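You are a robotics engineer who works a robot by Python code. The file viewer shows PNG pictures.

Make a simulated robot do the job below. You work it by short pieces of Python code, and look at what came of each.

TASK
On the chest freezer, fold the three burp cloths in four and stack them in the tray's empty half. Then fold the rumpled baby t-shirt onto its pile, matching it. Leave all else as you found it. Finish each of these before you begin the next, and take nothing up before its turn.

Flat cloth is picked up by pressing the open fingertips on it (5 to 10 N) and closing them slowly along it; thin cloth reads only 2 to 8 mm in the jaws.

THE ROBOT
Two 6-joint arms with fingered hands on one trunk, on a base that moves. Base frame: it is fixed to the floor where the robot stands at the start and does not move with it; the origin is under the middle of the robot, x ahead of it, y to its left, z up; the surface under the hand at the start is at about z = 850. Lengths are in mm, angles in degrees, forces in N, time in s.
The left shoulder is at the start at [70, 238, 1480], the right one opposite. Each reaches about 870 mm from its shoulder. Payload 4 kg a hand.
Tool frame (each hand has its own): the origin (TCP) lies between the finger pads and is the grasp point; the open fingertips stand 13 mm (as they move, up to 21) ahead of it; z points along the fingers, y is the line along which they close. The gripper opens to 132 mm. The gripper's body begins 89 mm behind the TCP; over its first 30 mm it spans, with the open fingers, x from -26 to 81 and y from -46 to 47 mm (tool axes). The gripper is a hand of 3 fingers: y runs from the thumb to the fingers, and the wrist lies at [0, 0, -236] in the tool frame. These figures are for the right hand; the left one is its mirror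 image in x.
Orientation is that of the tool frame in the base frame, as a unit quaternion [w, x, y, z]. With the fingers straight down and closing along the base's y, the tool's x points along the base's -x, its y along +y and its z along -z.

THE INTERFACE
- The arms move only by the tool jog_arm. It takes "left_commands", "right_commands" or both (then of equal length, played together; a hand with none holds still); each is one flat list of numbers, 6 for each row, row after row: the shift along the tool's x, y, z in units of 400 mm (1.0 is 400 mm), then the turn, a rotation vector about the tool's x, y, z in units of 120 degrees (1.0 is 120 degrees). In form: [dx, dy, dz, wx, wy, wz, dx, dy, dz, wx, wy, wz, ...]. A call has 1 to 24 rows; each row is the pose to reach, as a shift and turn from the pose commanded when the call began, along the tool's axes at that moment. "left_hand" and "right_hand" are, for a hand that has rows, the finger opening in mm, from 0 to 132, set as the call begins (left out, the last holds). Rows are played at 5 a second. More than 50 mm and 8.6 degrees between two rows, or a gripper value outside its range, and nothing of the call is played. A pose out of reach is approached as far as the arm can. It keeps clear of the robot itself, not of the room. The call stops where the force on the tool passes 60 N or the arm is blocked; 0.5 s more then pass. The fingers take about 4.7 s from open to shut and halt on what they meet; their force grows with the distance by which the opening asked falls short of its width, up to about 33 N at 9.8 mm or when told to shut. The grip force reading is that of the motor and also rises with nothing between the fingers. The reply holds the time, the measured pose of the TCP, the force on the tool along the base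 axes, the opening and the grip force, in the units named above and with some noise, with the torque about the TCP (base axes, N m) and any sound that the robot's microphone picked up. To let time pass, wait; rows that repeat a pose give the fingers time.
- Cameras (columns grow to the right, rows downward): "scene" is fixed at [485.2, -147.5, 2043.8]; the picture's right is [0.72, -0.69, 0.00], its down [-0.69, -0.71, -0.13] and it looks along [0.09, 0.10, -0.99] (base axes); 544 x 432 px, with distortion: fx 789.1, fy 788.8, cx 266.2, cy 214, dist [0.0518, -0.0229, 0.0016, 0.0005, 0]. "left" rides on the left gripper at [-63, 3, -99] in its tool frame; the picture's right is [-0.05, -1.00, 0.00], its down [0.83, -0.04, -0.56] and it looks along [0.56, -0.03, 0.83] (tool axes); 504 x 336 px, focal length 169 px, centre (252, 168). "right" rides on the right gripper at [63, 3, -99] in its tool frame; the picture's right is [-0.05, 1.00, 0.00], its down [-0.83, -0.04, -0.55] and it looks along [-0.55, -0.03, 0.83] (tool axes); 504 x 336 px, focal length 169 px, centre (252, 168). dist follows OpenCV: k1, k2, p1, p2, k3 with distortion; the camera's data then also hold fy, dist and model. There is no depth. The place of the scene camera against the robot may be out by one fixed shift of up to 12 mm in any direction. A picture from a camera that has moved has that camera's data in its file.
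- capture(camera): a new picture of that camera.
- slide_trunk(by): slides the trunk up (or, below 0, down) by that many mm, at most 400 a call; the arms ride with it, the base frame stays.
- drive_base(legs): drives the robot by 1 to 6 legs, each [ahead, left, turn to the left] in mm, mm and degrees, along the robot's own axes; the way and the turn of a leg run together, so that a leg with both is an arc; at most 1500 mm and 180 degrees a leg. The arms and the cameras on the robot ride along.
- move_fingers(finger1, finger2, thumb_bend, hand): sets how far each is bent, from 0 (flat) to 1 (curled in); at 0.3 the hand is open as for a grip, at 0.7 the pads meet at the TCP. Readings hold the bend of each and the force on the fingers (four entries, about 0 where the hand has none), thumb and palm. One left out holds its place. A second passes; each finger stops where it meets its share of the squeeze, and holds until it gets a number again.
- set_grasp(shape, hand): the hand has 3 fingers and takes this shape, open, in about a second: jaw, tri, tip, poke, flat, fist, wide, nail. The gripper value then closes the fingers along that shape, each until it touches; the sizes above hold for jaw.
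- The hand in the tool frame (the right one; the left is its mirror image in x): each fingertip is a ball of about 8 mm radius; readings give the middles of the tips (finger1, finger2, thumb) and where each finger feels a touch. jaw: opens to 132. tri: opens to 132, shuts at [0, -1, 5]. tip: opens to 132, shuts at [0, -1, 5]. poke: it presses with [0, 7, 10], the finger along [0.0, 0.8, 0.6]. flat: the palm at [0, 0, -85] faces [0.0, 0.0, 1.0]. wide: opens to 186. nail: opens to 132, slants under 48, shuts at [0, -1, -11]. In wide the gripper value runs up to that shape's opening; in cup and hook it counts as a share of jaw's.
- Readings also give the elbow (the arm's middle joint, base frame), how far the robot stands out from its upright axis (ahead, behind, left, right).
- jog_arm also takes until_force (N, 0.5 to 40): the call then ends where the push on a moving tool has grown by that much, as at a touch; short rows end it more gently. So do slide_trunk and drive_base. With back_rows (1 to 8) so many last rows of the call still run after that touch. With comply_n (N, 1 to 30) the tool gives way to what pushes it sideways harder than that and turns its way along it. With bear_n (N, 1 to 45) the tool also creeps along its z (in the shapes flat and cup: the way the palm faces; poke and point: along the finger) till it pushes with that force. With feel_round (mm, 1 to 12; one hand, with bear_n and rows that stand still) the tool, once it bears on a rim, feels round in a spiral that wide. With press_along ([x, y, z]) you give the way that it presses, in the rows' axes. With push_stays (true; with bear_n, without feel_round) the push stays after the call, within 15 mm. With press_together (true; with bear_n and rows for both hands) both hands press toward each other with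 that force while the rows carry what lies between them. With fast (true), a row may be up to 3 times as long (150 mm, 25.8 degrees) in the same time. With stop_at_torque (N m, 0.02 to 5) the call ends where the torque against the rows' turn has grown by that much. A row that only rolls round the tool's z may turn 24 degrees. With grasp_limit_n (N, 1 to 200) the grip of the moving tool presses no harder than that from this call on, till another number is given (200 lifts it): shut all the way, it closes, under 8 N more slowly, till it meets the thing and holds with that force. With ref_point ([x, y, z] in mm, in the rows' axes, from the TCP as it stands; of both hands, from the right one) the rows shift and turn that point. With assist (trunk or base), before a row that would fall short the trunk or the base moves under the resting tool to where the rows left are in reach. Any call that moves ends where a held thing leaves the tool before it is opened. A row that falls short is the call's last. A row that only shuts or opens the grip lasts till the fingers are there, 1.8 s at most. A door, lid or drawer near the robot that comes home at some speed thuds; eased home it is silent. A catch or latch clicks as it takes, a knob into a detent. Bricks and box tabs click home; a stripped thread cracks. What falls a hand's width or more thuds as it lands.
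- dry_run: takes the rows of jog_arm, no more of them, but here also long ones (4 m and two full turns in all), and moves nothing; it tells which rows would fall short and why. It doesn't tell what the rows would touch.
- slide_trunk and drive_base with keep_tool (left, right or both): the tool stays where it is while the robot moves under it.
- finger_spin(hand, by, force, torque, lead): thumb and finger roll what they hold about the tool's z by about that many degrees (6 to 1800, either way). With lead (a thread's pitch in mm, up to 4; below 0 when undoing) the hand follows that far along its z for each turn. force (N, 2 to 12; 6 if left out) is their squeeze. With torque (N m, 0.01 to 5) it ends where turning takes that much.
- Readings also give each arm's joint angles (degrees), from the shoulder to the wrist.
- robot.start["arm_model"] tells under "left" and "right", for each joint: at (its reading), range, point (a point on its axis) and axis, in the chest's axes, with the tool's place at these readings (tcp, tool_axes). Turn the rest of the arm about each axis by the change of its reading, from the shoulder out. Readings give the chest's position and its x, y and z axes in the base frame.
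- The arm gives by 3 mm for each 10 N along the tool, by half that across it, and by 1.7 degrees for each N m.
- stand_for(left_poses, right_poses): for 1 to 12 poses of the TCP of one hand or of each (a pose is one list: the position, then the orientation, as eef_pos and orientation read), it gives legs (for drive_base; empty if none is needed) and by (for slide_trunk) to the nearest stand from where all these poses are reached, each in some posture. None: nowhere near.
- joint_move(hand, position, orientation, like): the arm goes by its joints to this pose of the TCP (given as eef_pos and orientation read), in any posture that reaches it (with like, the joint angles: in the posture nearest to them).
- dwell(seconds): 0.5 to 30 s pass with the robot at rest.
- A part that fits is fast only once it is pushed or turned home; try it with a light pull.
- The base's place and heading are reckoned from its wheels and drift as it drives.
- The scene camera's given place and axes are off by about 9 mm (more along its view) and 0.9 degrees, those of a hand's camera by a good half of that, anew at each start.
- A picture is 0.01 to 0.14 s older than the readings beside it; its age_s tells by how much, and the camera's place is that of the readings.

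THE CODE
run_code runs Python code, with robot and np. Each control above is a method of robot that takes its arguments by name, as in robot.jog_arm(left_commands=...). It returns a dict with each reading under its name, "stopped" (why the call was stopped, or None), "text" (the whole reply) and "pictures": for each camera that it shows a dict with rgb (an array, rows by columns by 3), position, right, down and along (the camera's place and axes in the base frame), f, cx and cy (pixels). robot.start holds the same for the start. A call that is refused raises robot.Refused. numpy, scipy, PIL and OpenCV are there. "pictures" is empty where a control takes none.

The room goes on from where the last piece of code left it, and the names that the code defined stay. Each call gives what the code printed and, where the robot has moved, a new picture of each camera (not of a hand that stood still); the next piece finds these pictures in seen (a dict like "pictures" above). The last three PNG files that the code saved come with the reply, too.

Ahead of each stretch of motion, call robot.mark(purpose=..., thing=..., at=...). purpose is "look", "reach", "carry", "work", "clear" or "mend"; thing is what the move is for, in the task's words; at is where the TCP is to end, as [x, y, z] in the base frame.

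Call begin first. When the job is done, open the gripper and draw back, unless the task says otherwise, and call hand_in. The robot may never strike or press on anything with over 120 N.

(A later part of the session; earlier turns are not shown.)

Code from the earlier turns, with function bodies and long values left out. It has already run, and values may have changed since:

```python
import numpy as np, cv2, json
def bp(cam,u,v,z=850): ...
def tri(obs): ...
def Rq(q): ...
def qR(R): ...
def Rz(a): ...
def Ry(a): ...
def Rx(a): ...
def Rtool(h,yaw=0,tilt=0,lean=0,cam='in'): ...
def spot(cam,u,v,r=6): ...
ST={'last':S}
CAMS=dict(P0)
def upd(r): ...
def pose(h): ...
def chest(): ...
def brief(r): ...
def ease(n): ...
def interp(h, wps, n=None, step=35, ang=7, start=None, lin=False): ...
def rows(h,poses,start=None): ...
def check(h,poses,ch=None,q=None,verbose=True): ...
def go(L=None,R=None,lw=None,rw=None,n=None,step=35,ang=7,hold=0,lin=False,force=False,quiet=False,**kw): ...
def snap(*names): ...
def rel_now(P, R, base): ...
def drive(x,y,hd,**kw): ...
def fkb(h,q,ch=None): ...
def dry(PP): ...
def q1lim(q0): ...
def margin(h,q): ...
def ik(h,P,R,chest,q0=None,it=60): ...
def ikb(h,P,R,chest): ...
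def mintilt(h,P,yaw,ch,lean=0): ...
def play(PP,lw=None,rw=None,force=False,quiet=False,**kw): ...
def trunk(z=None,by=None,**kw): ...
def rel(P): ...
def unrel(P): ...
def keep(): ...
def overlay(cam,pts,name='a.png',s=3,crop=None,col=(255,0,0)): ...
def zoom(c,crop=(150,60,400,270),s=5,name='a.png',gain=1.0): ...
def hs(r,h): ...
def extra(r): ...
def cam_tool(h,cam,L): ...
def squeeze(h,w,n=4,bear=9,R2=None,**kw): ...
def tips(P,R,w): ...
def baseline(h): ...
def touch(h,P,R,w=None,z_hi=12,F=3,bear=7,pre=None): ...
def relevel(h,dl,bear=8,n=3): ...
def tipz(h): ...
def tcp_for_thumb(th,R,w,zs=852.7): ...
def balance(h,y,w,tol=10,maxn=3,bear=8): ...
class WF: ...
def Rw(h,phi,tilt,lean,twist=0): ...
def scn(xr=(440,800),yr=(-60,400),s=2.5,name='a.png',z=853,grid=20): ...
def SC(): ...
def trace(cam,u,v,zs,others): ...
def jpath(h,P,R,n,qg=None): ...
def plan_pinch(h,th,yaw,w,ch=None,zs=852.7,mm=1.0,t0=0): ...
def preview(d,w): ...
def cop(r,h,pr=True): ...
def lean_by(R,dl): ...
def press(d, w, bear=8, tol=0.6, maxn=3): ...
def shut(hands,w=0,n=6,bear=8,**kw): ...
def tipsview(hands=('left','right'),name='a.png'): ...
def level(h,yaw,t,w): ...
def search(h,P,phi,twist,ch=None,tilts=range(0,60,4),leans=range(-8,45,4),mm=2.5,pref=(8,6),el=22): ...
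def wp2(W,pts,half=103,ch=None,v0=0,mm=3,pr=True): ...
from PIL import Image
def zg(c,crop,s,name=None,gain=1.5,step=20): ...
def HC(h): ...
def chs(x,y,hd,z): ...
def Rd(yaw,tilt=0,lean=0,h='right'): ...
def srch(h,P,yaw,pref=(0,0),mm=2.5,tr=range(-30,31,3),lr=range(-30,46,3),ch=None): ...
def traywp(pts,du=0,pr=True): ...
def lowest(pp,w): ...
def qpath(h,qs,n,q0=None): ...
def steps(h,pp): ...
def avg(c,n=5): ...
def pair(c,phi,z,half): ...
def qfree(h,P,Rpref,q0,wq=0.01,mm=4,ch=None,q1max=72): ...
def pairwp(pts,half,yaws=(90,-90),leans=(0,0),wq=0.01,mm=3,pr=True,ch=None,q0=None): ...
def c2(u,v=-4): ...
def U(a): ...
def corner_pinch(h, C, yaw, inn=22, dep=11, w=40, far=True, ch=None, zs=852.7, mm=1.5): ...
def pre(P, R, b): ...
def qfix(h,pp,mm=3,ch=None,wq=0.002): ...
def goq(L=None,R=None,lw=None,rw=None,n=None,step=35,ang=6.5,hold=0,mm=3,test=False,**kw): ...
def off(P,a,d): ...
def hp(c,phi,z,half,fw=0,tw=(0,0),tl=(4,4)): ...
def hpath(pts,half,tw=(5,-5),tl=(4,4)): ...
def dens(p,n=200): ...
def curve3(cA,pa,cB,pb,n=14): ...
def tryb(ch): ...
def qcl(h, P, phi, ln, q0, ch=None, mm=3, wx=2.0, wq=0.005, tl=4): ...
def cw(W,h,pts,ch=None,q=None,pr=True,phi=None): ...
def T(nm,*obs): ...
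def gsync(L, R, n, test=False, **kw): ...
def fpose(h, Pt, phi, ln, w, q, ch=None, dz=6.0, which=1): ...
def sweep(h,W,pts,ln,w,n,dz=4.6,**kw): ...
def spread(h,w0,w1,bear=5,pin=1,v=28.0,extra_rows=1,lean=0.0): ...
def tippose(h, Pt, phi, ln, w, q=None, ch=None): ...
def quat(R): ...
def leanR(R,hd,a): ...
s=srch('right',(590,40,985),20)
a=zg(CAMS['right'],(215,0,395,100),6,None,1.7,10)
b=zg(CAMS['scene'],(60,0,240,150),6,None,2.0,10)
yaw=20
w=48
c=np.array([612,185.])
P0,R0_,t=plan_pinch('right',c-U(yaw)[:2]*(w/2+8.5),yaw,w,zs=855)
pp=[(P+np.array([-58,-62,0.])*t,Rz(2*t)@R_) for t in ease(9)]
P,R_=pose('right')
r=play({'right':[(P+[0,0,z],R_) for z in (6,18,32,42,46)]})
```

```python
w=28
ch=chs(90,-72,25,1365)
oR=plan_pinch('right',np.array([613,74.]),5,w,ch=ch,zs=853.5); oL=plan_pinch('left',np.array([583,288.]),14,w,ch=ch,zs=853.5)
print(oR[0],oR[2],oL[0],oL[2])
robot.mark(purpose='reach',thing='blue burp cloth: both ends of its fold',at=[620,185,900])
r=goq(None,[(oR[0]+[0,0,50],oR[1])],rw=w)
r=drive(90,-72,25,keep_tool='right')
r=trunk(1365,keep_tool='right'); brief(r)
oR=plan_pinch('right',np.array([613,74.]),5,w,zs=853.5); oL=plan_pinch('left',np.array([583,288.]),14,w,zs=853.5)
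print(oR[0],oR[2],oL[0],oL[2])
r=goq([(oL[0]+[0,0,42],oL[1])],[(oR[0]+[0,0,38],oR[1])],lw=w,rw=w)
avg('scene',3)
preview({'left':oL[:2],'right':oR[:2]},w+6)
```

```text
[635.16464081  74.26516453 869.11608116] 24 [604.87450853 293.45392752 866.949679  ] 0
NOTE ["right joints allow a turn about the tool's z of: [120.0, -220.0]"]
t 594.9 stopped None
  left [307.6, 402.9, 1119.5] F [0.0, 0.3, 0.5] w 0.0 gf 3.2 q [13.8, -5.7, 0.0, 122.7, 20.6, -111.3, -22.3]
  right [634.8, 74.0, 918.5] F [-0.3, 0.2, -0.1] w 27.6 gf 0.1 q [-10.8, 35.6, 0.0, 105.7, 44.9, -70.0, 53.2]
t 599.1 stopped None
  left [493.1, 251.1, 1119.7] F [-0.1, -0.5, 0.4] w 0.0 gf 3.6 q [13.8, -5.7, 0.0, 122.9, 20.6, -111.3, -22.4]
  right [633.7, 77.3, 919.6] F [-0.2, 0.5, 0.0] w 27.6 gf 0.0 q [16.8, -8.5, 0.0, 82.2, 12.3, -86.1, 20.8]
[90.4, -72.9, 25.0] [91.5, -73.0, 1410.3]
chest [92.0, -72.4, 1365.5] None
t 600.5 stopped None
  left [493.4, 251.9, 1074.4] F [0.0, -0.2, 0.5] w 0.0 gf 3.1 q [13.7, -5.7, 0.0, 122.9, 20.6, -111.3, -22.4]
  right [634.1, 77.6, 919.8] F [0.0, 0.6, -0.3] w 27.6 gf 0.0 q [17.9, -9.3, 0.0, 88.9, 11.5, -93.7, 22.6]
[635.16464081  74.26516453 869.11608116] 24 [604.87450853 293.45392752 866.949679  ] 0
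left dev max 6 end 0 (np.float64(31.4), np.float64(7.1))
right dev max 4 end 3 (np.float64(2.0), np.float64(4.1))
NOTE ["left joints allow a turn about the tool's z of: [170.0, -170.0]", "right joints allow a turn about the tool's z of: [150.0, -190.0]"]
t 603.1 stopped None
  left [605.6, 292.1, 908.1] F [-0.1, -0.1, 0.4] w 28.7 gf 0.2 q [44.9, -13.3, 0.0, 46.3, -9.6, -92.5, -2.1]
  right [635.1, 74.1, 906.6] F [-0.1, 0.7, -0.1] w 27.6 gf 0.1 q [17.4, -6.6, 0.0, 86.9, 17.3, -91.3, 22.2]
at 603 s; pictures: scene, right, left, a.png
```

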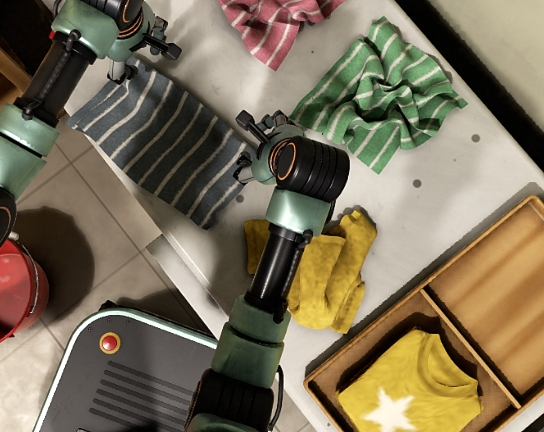

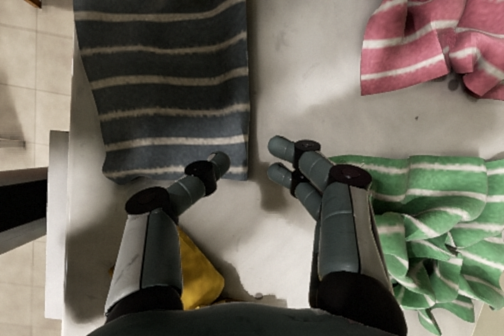

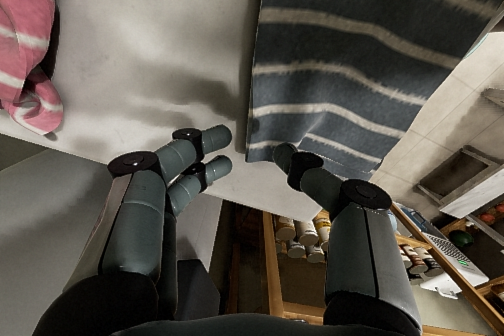

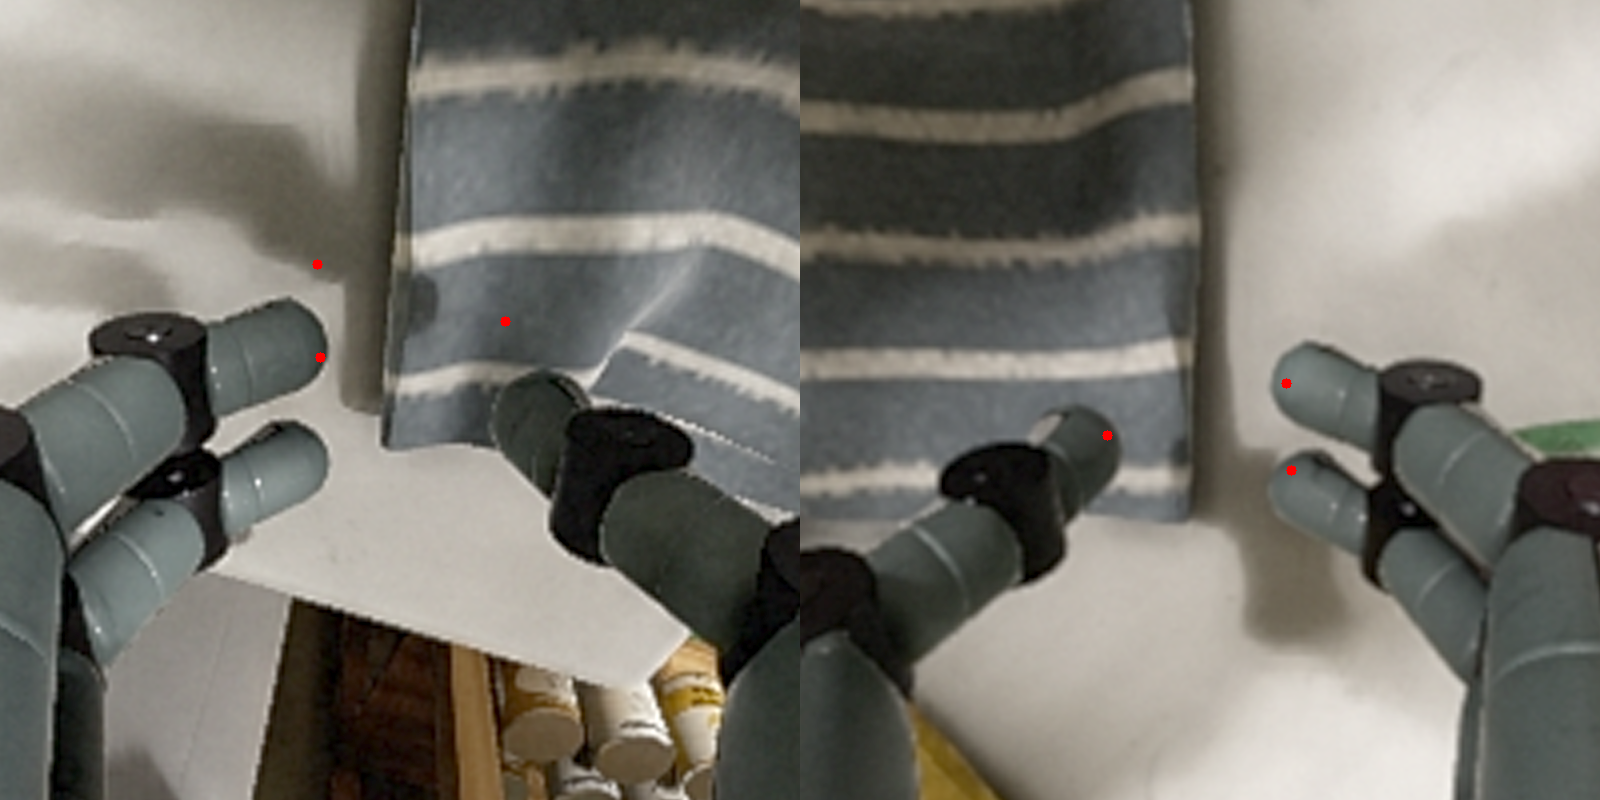

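```python
PLp=oL[0]+[-1,5,0]; PRp=oR[0]+[-3,-2,0]
RLp=lean_by(oL[1],-2.5); RRp=lean_by(oR[1],-2.5)
robot.mark(purpose='mend',thing='blue burp cloth: pinch the fold',at=[620,185,868])
r=go([(PLp+[0,0,12],RLp)],[(PRp+[0,0,12],RRp)],n=4,quiet=True)
ys=press({'left':(PLp,RLp),'right':(PRp,RRp)},w,bear=6,maxn=2)
shut(['left','right'],12,3,bear=6,grasp_limit_n=15); shut(['left','right'],0,4,bear=4)
PL,RL=pose('left');PR,RR=pose('right')
r=play({'left':[(PL+[0,0,z],RL) for z in (4,10,18,26)],'right':[(PR+[0,0,z],RR) for z in (4,10,18,26)]})
avg('left',2);avg('right',2)
Image.fromarray(np.hstack([zg(CAMS['left'],(170,40,370,240),4,None,1.8),zg(CAMS['right'],(130,40,330,240),4,None,1.8)])).save('a.png')
```

```text
left cop 12.2 Fz -5.9 z 865.0 lean -2.5 w 27.6 ff [2.1, 3.7, 0.0, 0.1, 0.0, 0.1]
   right cop 28.7 Fz -8.2 z 868.9 lean 2.8 w 27.7 ff [0.1, 7.7, 0.0, 0.0, 0.0, 0.0]
   left cop 16.3 Fz -6.3 z 865.5 lean -2.6 w 27.6 ff [3.5, 3.1, 0.0, 0.1, 0.1, 0.0]
   right cop 29.0 Fz -6.8 z 868.8 lean 4.0 w 27.6 ff [0.0, 6.7, 0.0, 0.0, 0.0, 0.1]
   left cop 22.9 Fz -5.7 z 865.6 lean -1.5 w 27.4 ff [3.2, 2.6, 0.1, 0.0, 0.0, 0.0]
   right cop 31.4 Fz -5.3 z 868.7 lean 5.7 w 28.9 ff [0.0, 4.4, 0.1, 0.0, 0.1, 0.1]
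[] 611.1
left [604.1, 298.6, 863.1] F [-0.2, 0.5, 6.1] w 8.2 gf 1.5 ff [1.2, 1.6, 0.1, 0.0, 0.1, 0.1] tips [[-11.7, 10.1, 3.9], [12.6, 9.1, 3.5], [-0.3, -8.7, 1.9]] touch [[-13.4, 7.4, 13.5], [11.6, 6.5, 12.7], None]
right [632.5, 75.1, 868.2] F [-1.0, -1.3, 7.3] w 12.3 gf 0.0 ff [0.1, 5.9, 0.0, 0.0, 0.0, 0.1] tips [[11.9, 13.5, 4.9], [-12.0, 10.1, 3.8], [-0.5, -14.9, 4.3]] touch [None, [-16.3, 8.8, 12.4], None]
[] 613.1
left [604.0, 298.7, 863.0] F [0.7, -0.5, 4.4] w 7.2 gf 15.1 ff [1.6, 0.9, 0.0, 0.1, 0.0, 0.0] tips [[-11.8, 8.7, 3.7], [12.4, 8.4, 3.9], [-0.4, -7.7, 2.4]] touch [[-11.0, 7.3, 13.4], [11.7, 6.1, 12.9], None]
right [633.8, 74.4, 870.3] F [1.8, 1.3, 4.6] w 0.0 gf 15.1 ff [0.0, 4.8, 0.0, 0.0, 0.0, 0.0] tips [[12.7, 4.3, 6.3], [-12.7, 5.0, 5.6], [1.0, -5.8, 4.8]] touch [None, [-16.2, 5.4, 15.3], None]
NOTE ["left joints allow a turn about the tool's z of: [170.0, -170.0]", "right joints allow a turn about the tool's z of: [150.0, -190.0]"]
t 614.4 stopped None
  left [602.2, 298.4, 887.5] F [0.0, -0.1, 0.4] w 7.0 gf 14.8 q [46.8, -12.1, 0.0, 39.3, -8.3, -88.6, -2.2]
  right [631.9, 74.1, 893.5] F [-0.3, 0.7, -0.3] w 0.0 gf 6.8 q [15.6, -8.9, 0.0, 87.3, 11.6, -88.9, 21.9]
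at 614 s; pictures: scene, right, left, a.png
```

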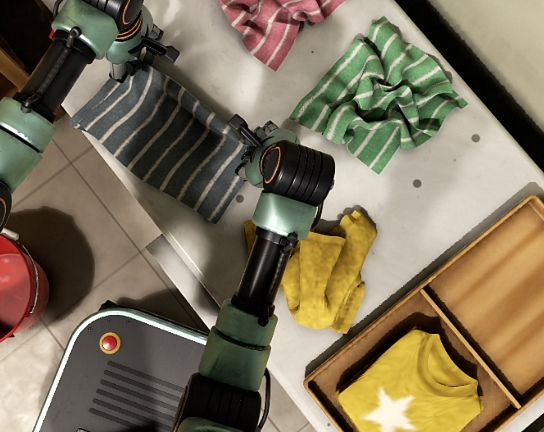

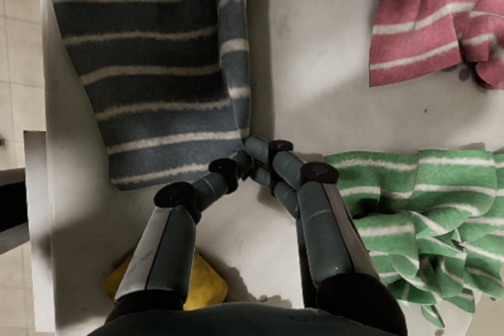

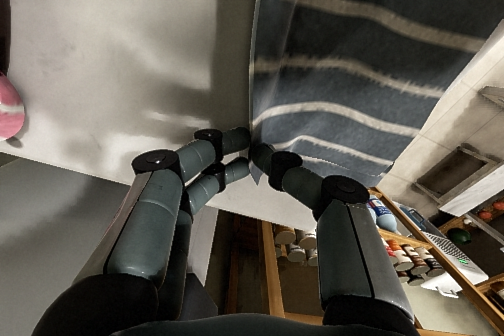

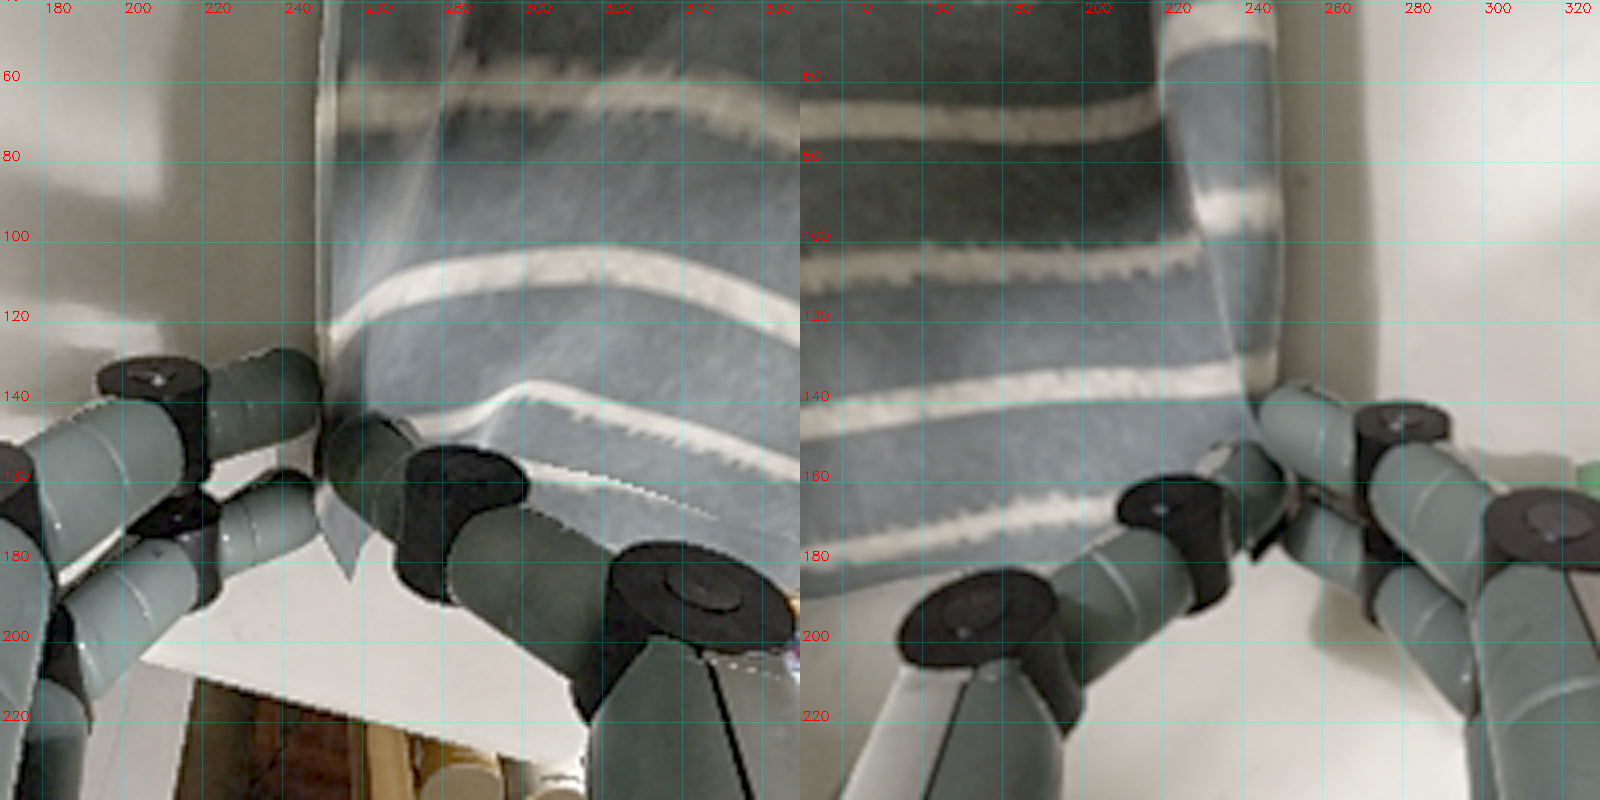

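```python
PR,RR=pose('right'); w=32
R1=level('right',5,20,w); print(np.degrees(np.arcsin(R1[2,1])),ikb('right',np.array([628,76,866.]),R1,chest())[0])
r=go(None,[(PR+[-3,1,4],R1)],n=4,rw=w,hold=2,force=True)
o=plan_pinch('right',np.array([603,76.]),5,w,zs=854,mm=0.3,t0=16); print(o[0],o[2])
preview({'right':o[:2]},w+6)
```

```text
3.5520848791065704 -0.6634741196195986
NOTE ["right hand out of reach, approached as far as the arm can: row 4 (row 4: the arm would meet the robot's body; short by 3.0 mm and 3.0 degrees)", "right joints allow a turn about the tool's z of: [150.0, -190.0]"]
t 615.3 stopped None
  left [603.2, 298.1, 887.3] F [-0.2, -0.1, 0.2] w 6.8 gf 15.4 q [47.2, -12.1, 0.0, 38.6, -8.3, -88.3, -2.1]
  right [631.5, 74.8, 894.3] F [0.1, 0.6, -0.3] w 31.4 gf 0.1 q [16.3, -9.6, 0.0, 86.7, 10.0, -90.0, 22.2]
[627.18930246  76.44229947 869.62142956] 24
at 615 s; pictures: scene, right, a.png
```

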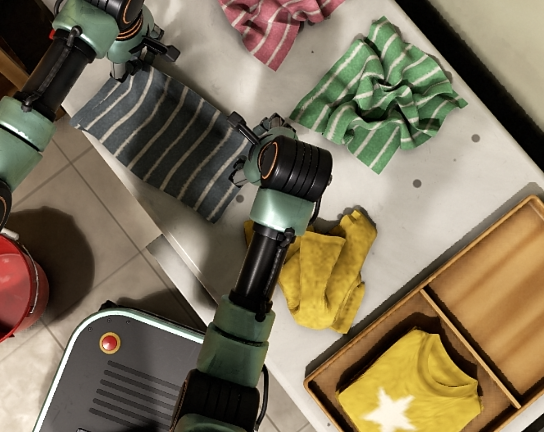

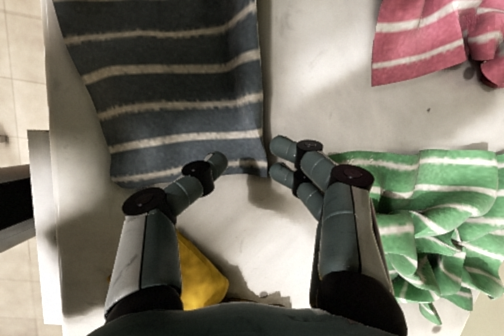

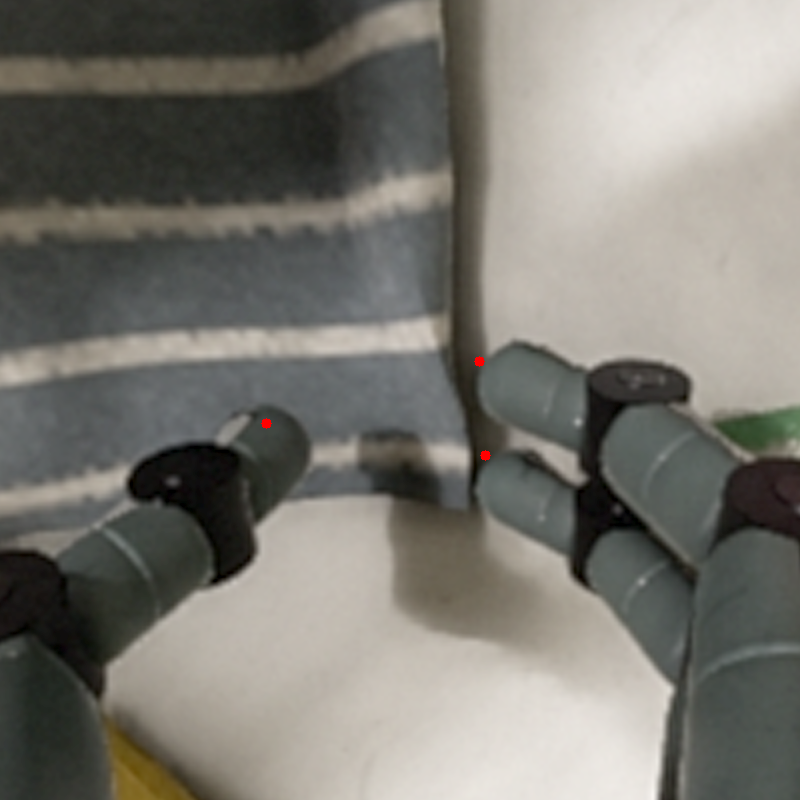

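```python
w=30
Rc=HC('right'); print(bp(Rc,263,140,860).round(),bp(Rc,267,165,858).round(),bp(Rc,235,174,856).round())
for t in (24,26,28,30):
    R1=lean_by(level('right',5,t,w),0.8); P1=tcp_for_thumb(np.array([619,80.]),R1,w,853.5); print(t,ikb('right',P1,R1,chest())[0],ikb('right',P1+[0,0,25],R1,chest())[0],tips(P1,R1,w)[:,2].round(1),np.degrees(np.arcsin(R1[2,1])).round(1))
```

```text
[644.  91. 860.] [649.  69. 858.] [620.  59. 856.]
24 1.4488447456469569 0.9893317209228645 [871.1 861.5 862.8] 5.4
26 2.286401276311337 1.866110584706556 [871.8 861.5 862.8] 5.9
28 3.1392944509754814 2.7607351902304442 [872.5 861.5 862.8] 6.3
30 4.0025320851764485 3.6679800527253335 [873.2 861.5 862.8] 6.8
at 615 s; pictures: none, as the robot has not moved
```

```python
R1=lean_by(level('right',5,27,w),2.5); P1=tcp_for_thumb(np.array([619,80.]),R1,w,853)
r=go(None,[(P1+[0,0,10],R1)],n=4,rw=w,quiet=True)
ys=press({'right':(P1,R1)},w,bear=7,maxn=2,tol=0.5)
shut(['right'],12,3,bear=7,grasp_limit_n=15); shut(['right'],0,4,bear=4)
PR,RR=pose('right')
r=play({'right':[(PR+[0,0,z],RR) for z in (4,10,18,24)]},force=True)
avg('right',2)
Image.fromarray(zg(CAMS['right'],(130,40,330,240),4,None,1.8)).save('a.png')
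```

```text
right cop -27.2 Fz -7.8 z 869.3 lean 7.7 w 28.7 ff [0.0, 0.0, 0.0, 0.0, 1.0, 0.0]
   right cop -21.1 Fz -5.3 z 868.8 lean 6.3 w 29.8 ff [0.0, 0.1, 0.1, 0.0, 0.4, 0.1]
   right cop -13.0 Fz -8.0 z 868.5 lean 5.3 w 30.6 ff [0.0, 2.7, 0.1, 0.0, 0.7, 0.1]
[] 622.4
right [644.9, 83.9, 867.6] F [1.4, -0.9, 9.8] w 7.2 gf 1.2 ff [0.1, 9.5, 0.0, 0.1, 0.0, 0.0] tips [[11.9, 8.4, 3.9], [-12.6, 11.0, 3.6], [0.2, -9.7, 3.0]] touch [None, [-16.2, 9.7, 11.8], None]
[] 623.6
right [643.9, 83.7, 867.7] F [1.8, 0.6, 4.7] w 5.3 gf 15.2 ff [0.0, 4.9, 0.1, 0.0, 0.0, 0.0] tips [[12.1, 6.9, 2.9], [-12.4, 8.5, 2.9], [-0.2, -4.9, 2.1]] touch [None, [-15.6, 6.8, 11.7], None]
NOTE ["right joints allow a turn about the tool's z of: [150.0, -190.0]"]
t 624.7 stopped None
  left [602.8, 298.4, 887.1] F [-0.2, -0.3, 0.4] w 6.8 gf 15.2 q [47.1, -12.1, 0.0, 38.7, -8.3, -88.3, -2.1]
  right [642.4, 82.6, 888.6] F [-0.3, 1.0, -0.1] w 2.5 gf 6.5 q [17.4, -7.3, 0.0, 83.2, 16.0, -85.9, 21.4]
at 625 s; pictures: scene, right, a.png
```

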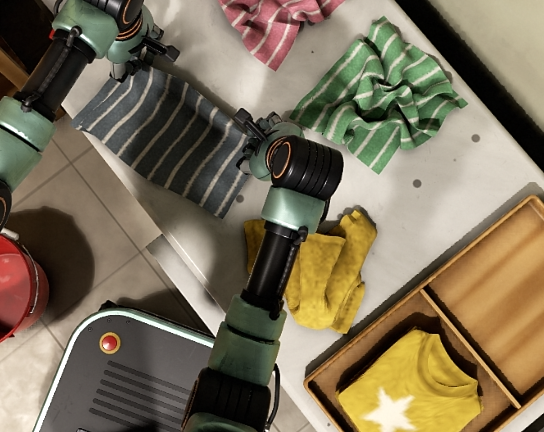

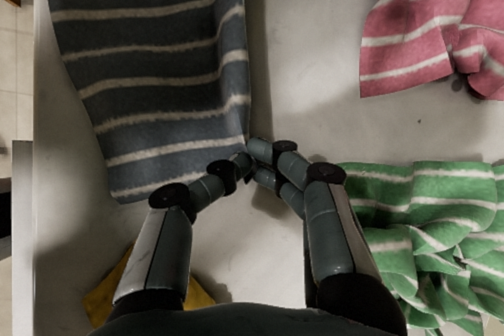

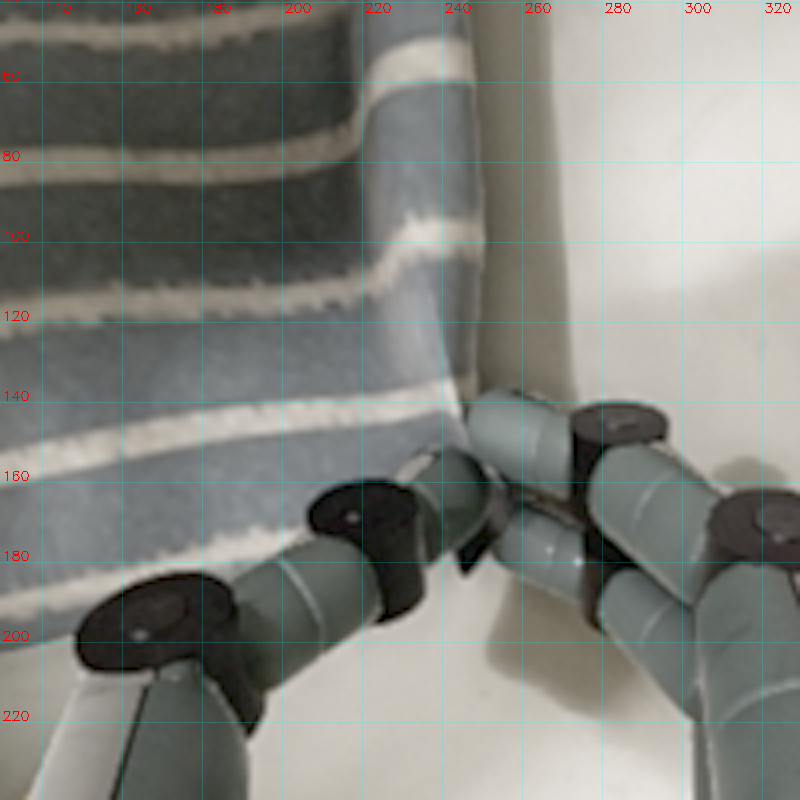

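```python
PL,RL=pose('left');PR,RR=pose('right'); print(np.linalg.norm(PL-PR))
def hw(pts,half,lnL=0,lnR=0,ch=None,pr=False):
    # two-hand waypoints (centre, phi, z[, leanL, leanR]) with the ridge kept along the hands' line
    out={'left':[],'right':[]}; q={h:np.array(ST['last'][h+'_joint angles']) for h in out}
    for pt in pts:
        c,phi,z=pt[:3]; ln={'left':pt[3] if len(pt)>3 else lnL,'right':pt[4] if len(pt)>4 else lnR}
        for h,P in zip(out,pair(c,phi,z,half)):
            q[h],p,r_=qcl(h,P,phi,ln[h],q[h],ch); out[h].append((P,r_))
            if pr: print(h[0],P.round(),round(np.linalg.norm(p-P),1),q[h].round().astype(int).tolist(),'z',(Rz(-phi)@r_[:,2]).round(2),'y',(Rz(-phi)@r_[:,1]).round(2))
    return out['left'],out['right']
L,R=hw([((615,190),8,940),((612,190),0,990),((615,190),-7,1025)],109,pr=True)
robot.mark(purpose='mend',thing='blue burp cloth: lift it by the fold',at=[615,190,1025])
r=gsync(L,R,11)
avg('left',3);avg('right',3);avg('scene',3)
Image.fromarray(np.hstack([zg(CAMS['left'],(170,0,370,240),4,None,1.8),zg(CAMS['right'],(130,0,330,240),4,None,1.8)])).save('a.png')
```

```text
219.40840913693347
l [600. 298. 940.] 0.0 [44, -11, 0, 53, -4, -99, -10] z [-0.   -0.07 -1.  ] y [ 1. -0. -0.]
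r [630.  82. 940.] 0.1 [35, -11, 0, 67, 7, -109, 25] z [-0.2   0.21 -0.96] y [ 0.98  0.04 -0.2 ]
l [612. 299. 990.] 0.0 [49, -11, 0, 54, -4, -104, -17] z [ 0.   -0.07 -1.  ] y [1. 0. 0.]
r [612.  81. 990.] 2.4 [28, -10, 0, 87, 16, -113, 34] z [-0.18  0.36 -0.92] y [ 0.98  0.06 -0.17]
l [ 628.  298. 1025.] 0.0 [55, -12, 0, 49, -3, -106, -23] z [ 0.   -0.07 -1.  ] y [1. 0. 0.]
r [ 602.   82. 1025.] 0.3 [23, -8, 0, 98, 25, -112, 43] z [-0.19  0.48 -0.86] y [ 0.98  0.09 -0.16]
dist [219, 219, 219, 218, 218, 218, 218, 218, 218, 218, 218] (np.float64(15.9), np.float64(2.5)) (np.float64(16.6), np.float64(6.5)) low 882 879
NOTE ["left joints allow a turn about the tool's z of: [150.0, -190.0]", "right joints allow a turn about the tool's z of: [120.0, -210.0]"]
t 627.6 stopped None
  left [628.7, 297.6, 1025.2] F [0.0, -0.1, 0.0] w 6.8 gf 15.3 q [54.8, -12.7, 0.0, 49.8, -4.1, -106.5, -22.9]
  right [602.0, 81.4, 1024.9] F [0.0, 1.0, -0.7] w 2.5 gf 6.9 q [22.7, -7.4, 0.0, 99.9, 25.6, -112.5, 44.1]
at 629 s; pictures: scene, right, left, a.png
```

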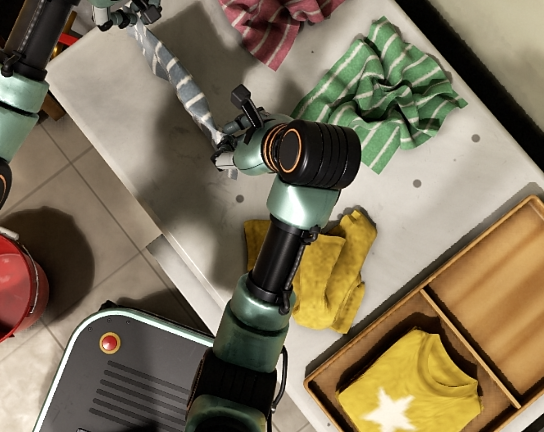

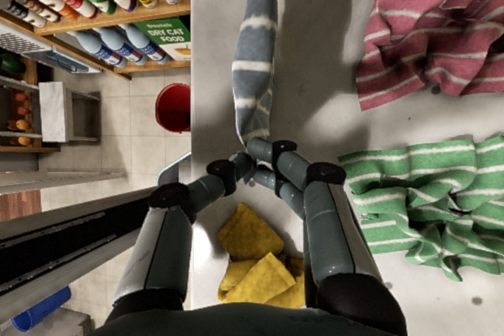

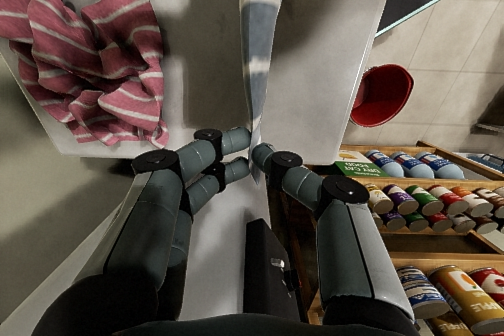

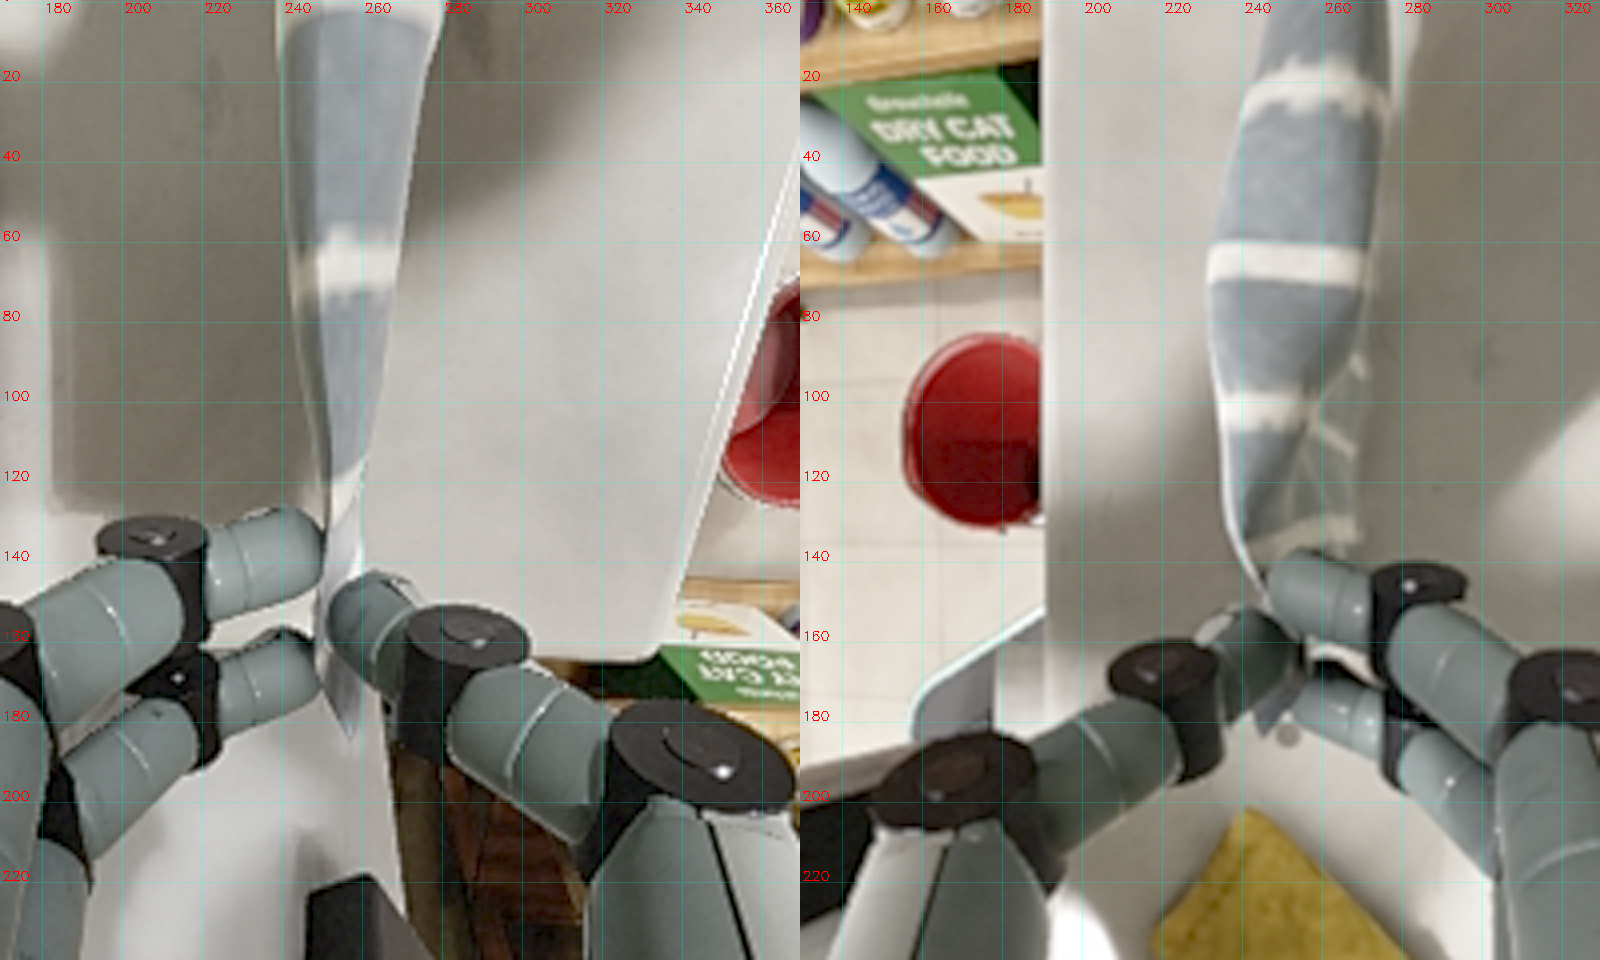

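```python
robot.mark(purpose='mend',thing='blue burp cloth: draw it over the lid edge',at=[600,220,940])
r=drive(-82,-77,28.5)
PL,RL=pose('left');PR,RR=pose('right'); c=(PL+PR)/2; phi=np.degrees(np.arctan2(-(PL-PR)[0],(PL-PR)[1])); print(c,phi)
L,R=hw([((c[0],c[1]),phi,945)],109,lnL=-5,lnR=-10,pr=True)
r=gsync(L,R,6)
avg('left',2);avg('right',2);avg('scene',2)
Image.fromarray(np.hstack([zg(CAMS['left'],(170,0,370,240),4,None,1.8),zg(CAMS['right'],(130,0,330,240),4,None,1.8)])).save('a.png')
```

```text
t 630.9 stopped None
  left [435.0, 326.1, 1025.3] F [0.1, 0.6, 0.5] w 6.8 gf 14.8 q [54.7, -12.6, 0.0, 49.9, -4.1, -106.6, -22.9]
  right [421.7, 109.3, 1025.3] F [-0.2, 0.8, -1.0] w 2.5 gf 6.7 q [22.7, -7.6, 0.0, 99.9, 25.5, -112.5, 44.2]
[-82.8, -77.5, 28.7] [-76.4, -76.1, 1365.5]
[ 428.35  217.7  1025.3 ] -3.5105169035739285
l [435. 326. 945.] 0.0 [58, -12, 0, 28, -4, -90, -22] z [-0.04 -0.05 -1.  ] y [ 1.   -0.   -0.04]
r [422. 109. 945.] 0.7 [31, -10, 0, 73, 13, -112, 42] z [-0.33  0.2  -0.92] y [ 0.94  0.04 -0.32]
dist [217, 217, 218, 218, 218, 218] (np.float64(16.4), np.float64(0.5)) (np.float64(16.4), np.float64(4.2)) low 931 926
NOTE ["left joints allow a turn about the tool's z of: [150.0, -190.0]", "right joints allow a turn about the tool's z of: [130.0, -210.0]"]
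t 633.0 stopped None
  left [435.7, 326.5, 944.7] F [-0.1, -0.2, 0.2] w 6.8 gf 14.9 q [56.0, -12.1, 0.0, 32.9, -4.8, -92.4, -22.0]
  right [421.8, 108.4, 944.8] F [0.1, 0.9, -0.3] w 2.5 gf 6.8 q [30.3, -10.5, 0.0, 75.1, 13.0, -113.3, 42.2]
at 634 s; pictures: scene, right, left, a.png
```

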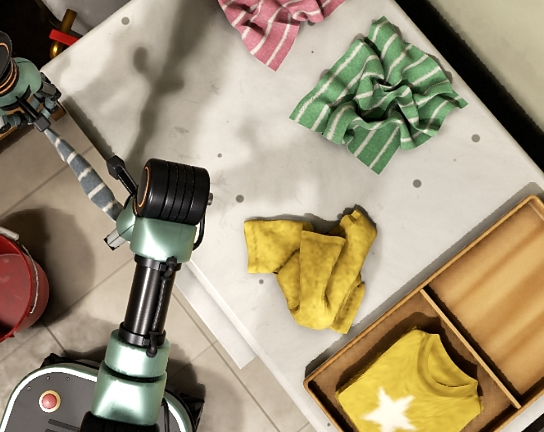

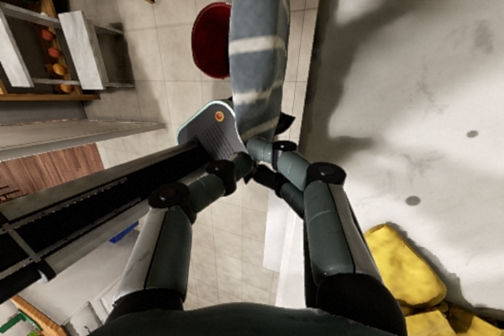

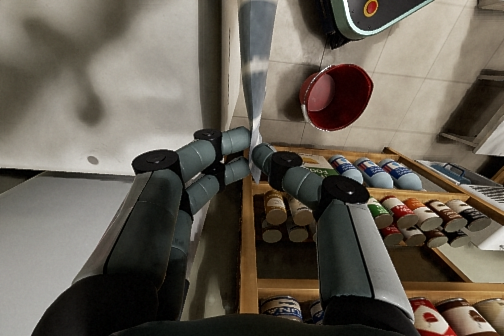

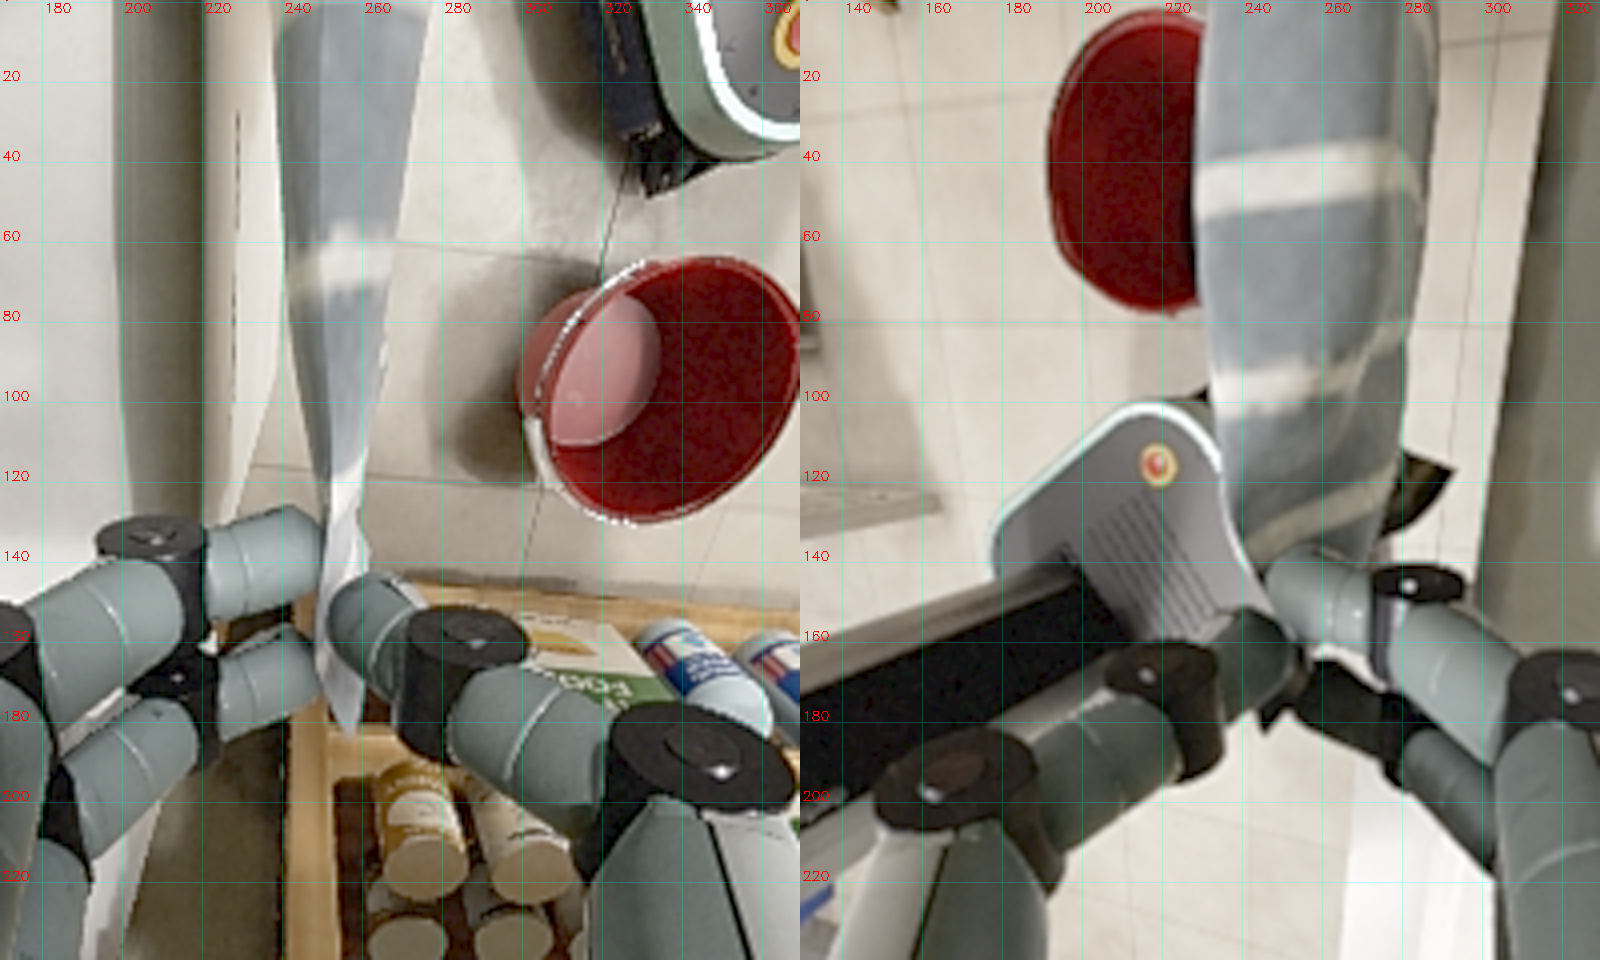

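```python
r=drive(95,-74,28.5)
avg('left',2);avg('right',2);avg('scene',4)
scn(xr=(420,800),yr=(20,400),s=2.5)
```

```text
t 636.0 stopped None
  left [614.7, 328.1, 944.5] F [-0.5, -0.1, 0.7] w 6.8 gf 15.3 q [56.9, -12.0, 0.0, 31.2, -4.6, -92.0, -21.8]
  right [599.8, 109.9, 944.8] F [0.3, 1.1, 0.2] w 2.5 gf 6.4 q [30.2, -10.5, 0.0, 75.3, 13.0, -113.3, 42.2]
[96.8, -73.1, 28.6] [101.7, -71.9, 1365.4]
at 636 s; pictures: scene, right, left, a.png
```

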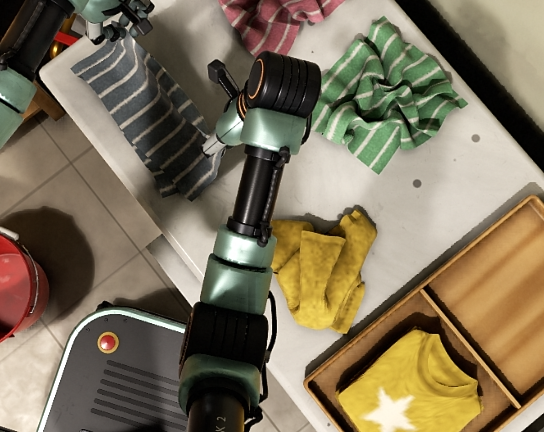

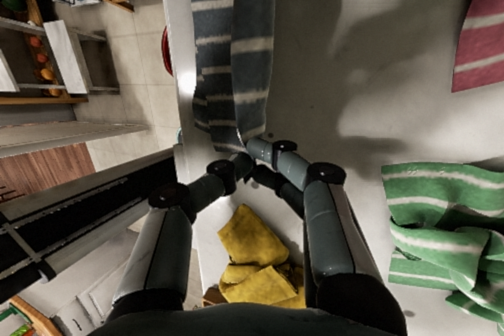

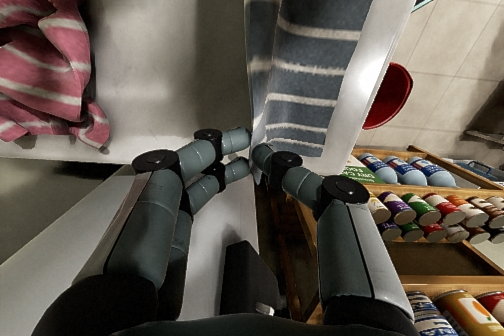

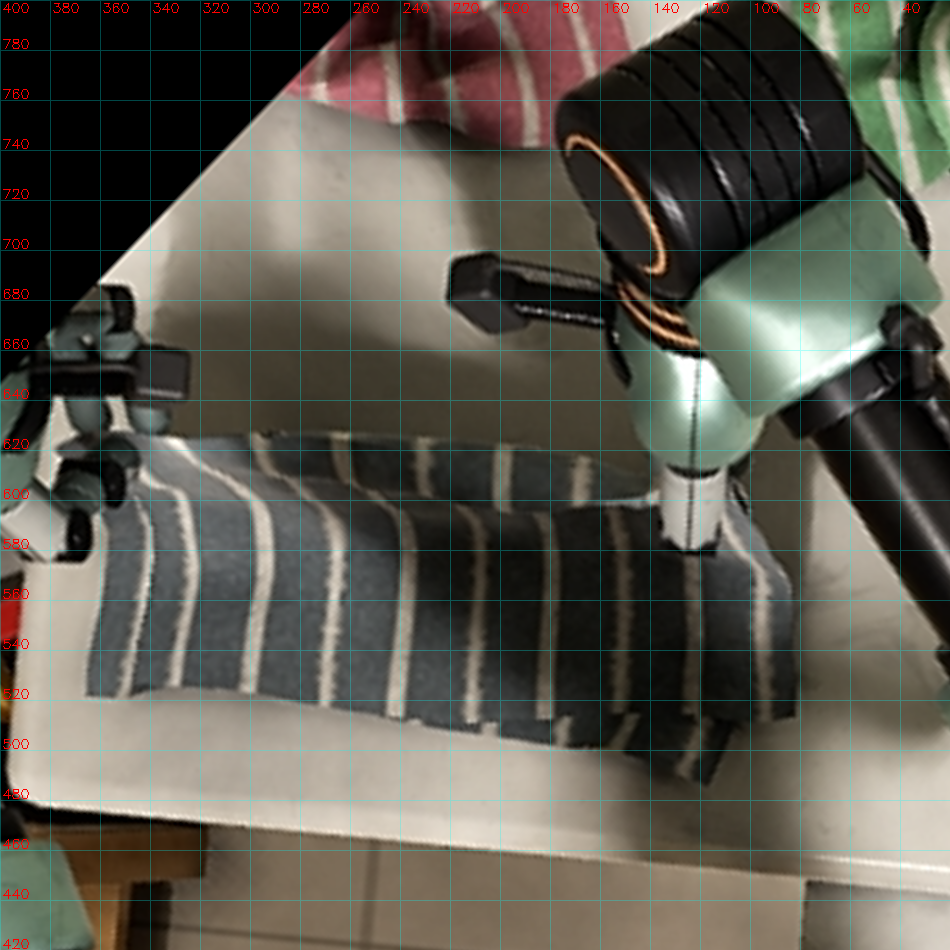

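```python
L,R=hw([((640,208),-3.5,912,10,-15),((664,197),-3.5,882,18,-15),((672,193),-3.5,874,20,-15)],109,pr=True)
robot.mark(purpose='mend',thing='blue burp cloth: lay the strip down',at=[672,193,874])
r=gsync(L,R,9)
PL,RL=pose('left');PR,RR=pose('right')
robot.mark(purpose='clear',thing='blue burp cloth',at=[672,193,915])
zs_=(0,1,2,3,5,10,20,32,42,46)
r=play({'left':[(PL+[0,0,z],RL) for z in zs_],'right':[(PR+[0,0,z],RR) for z in zs_]},28,28)
avg('left',2);avg('right',2);avg('scene',4)
scn(xr=(420,800),yr=(20,400),s=2.5)
```

```text
l [647. 317. 912.] 0.0 [52, -12, 0, 33, 0, -78, -23] z [ 0.17 -0.07 -0.98] y [0.99 0.01 0.17]
r [633.  99. 912.] 0.0 [36, -10, 0, 61, 5, -107, 39] z [-0.26  0.07 -0.96] y [ 0.97  0.02 -0.26]
l [671. 306. 882.] 0.0 [50, -12, 0, 29, 4, -65, -24] z [ 0.31 -0.07 -0.95] y [0.95 0.02 0.31]
r [657.  88. 882.] 0.0 [40, -7, 0, 50, 7, -99, 37] z [-0.26  0.07 -0.96] y [ 0.97  0.02 -0.26]
l [679. 302. 874.] 0.0 [50, -12, 0, 28, 4, -60, -25] z [ 0.36 -0.06 -0.93] y [0.93 0.02 0.36]
r [665.  84. 874.] 0.0 [41, -6, 0, 45, 8, -97, 36] z [-0.26  0.07 -0.96] y [ 0.97  0.02 -0.26]
dist [219, 218, 218, 218, 218, 218, 218, 218, 218] (np.float64(13.7), np.float64(3.5)) (np.float64(13.8), np.float64(2.5)) low 858 857
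NOTE ["left joints allow a turn about the tool's z of: [140.0, -190.0]", "right joints allow a turn about the tool's z of: [130.0, -200.0]"]
t 638.4 stopped None
  left [678.0, 301.6, 874.5] F [0.2, -0.2, 0.7] w 6.8 gf 15.6 q [47.1, -12.3, 0.0, 33.4, 3.9, -62.8, -25.0]
  right [665.4, 84.1, 874.1] F [0.0, 0.6, -0.7] w 2.5 gf 6.8 q [40.7, -6.1, 0.0, 47.5, 7.4, -97.7, 36.5]
NOTE ["left joints allow a turn about the tool's z of: [140.0, -190.0]", "right joints allow a turn about the tool's z of: [130.0, -210.0]"]
t 641.4 stopped None
  left [677.8, 301.1, 920.7] F [0.2, 0.0, 0.2] w 27.6 gf 0.1 q [44.3, -13.2, 0.0, 46.7, 2.4, -73.4, -24.0]
  right [665.3, 84.4, 920.3] F [0.3, 0.4, -0.4] w 26.4 gf 0.1 q [40.0, -6.6, 0.0, 57.0, 7.2, -106.4, 37.9]
at 641 s; pictures: scene, right, left, a.png
```

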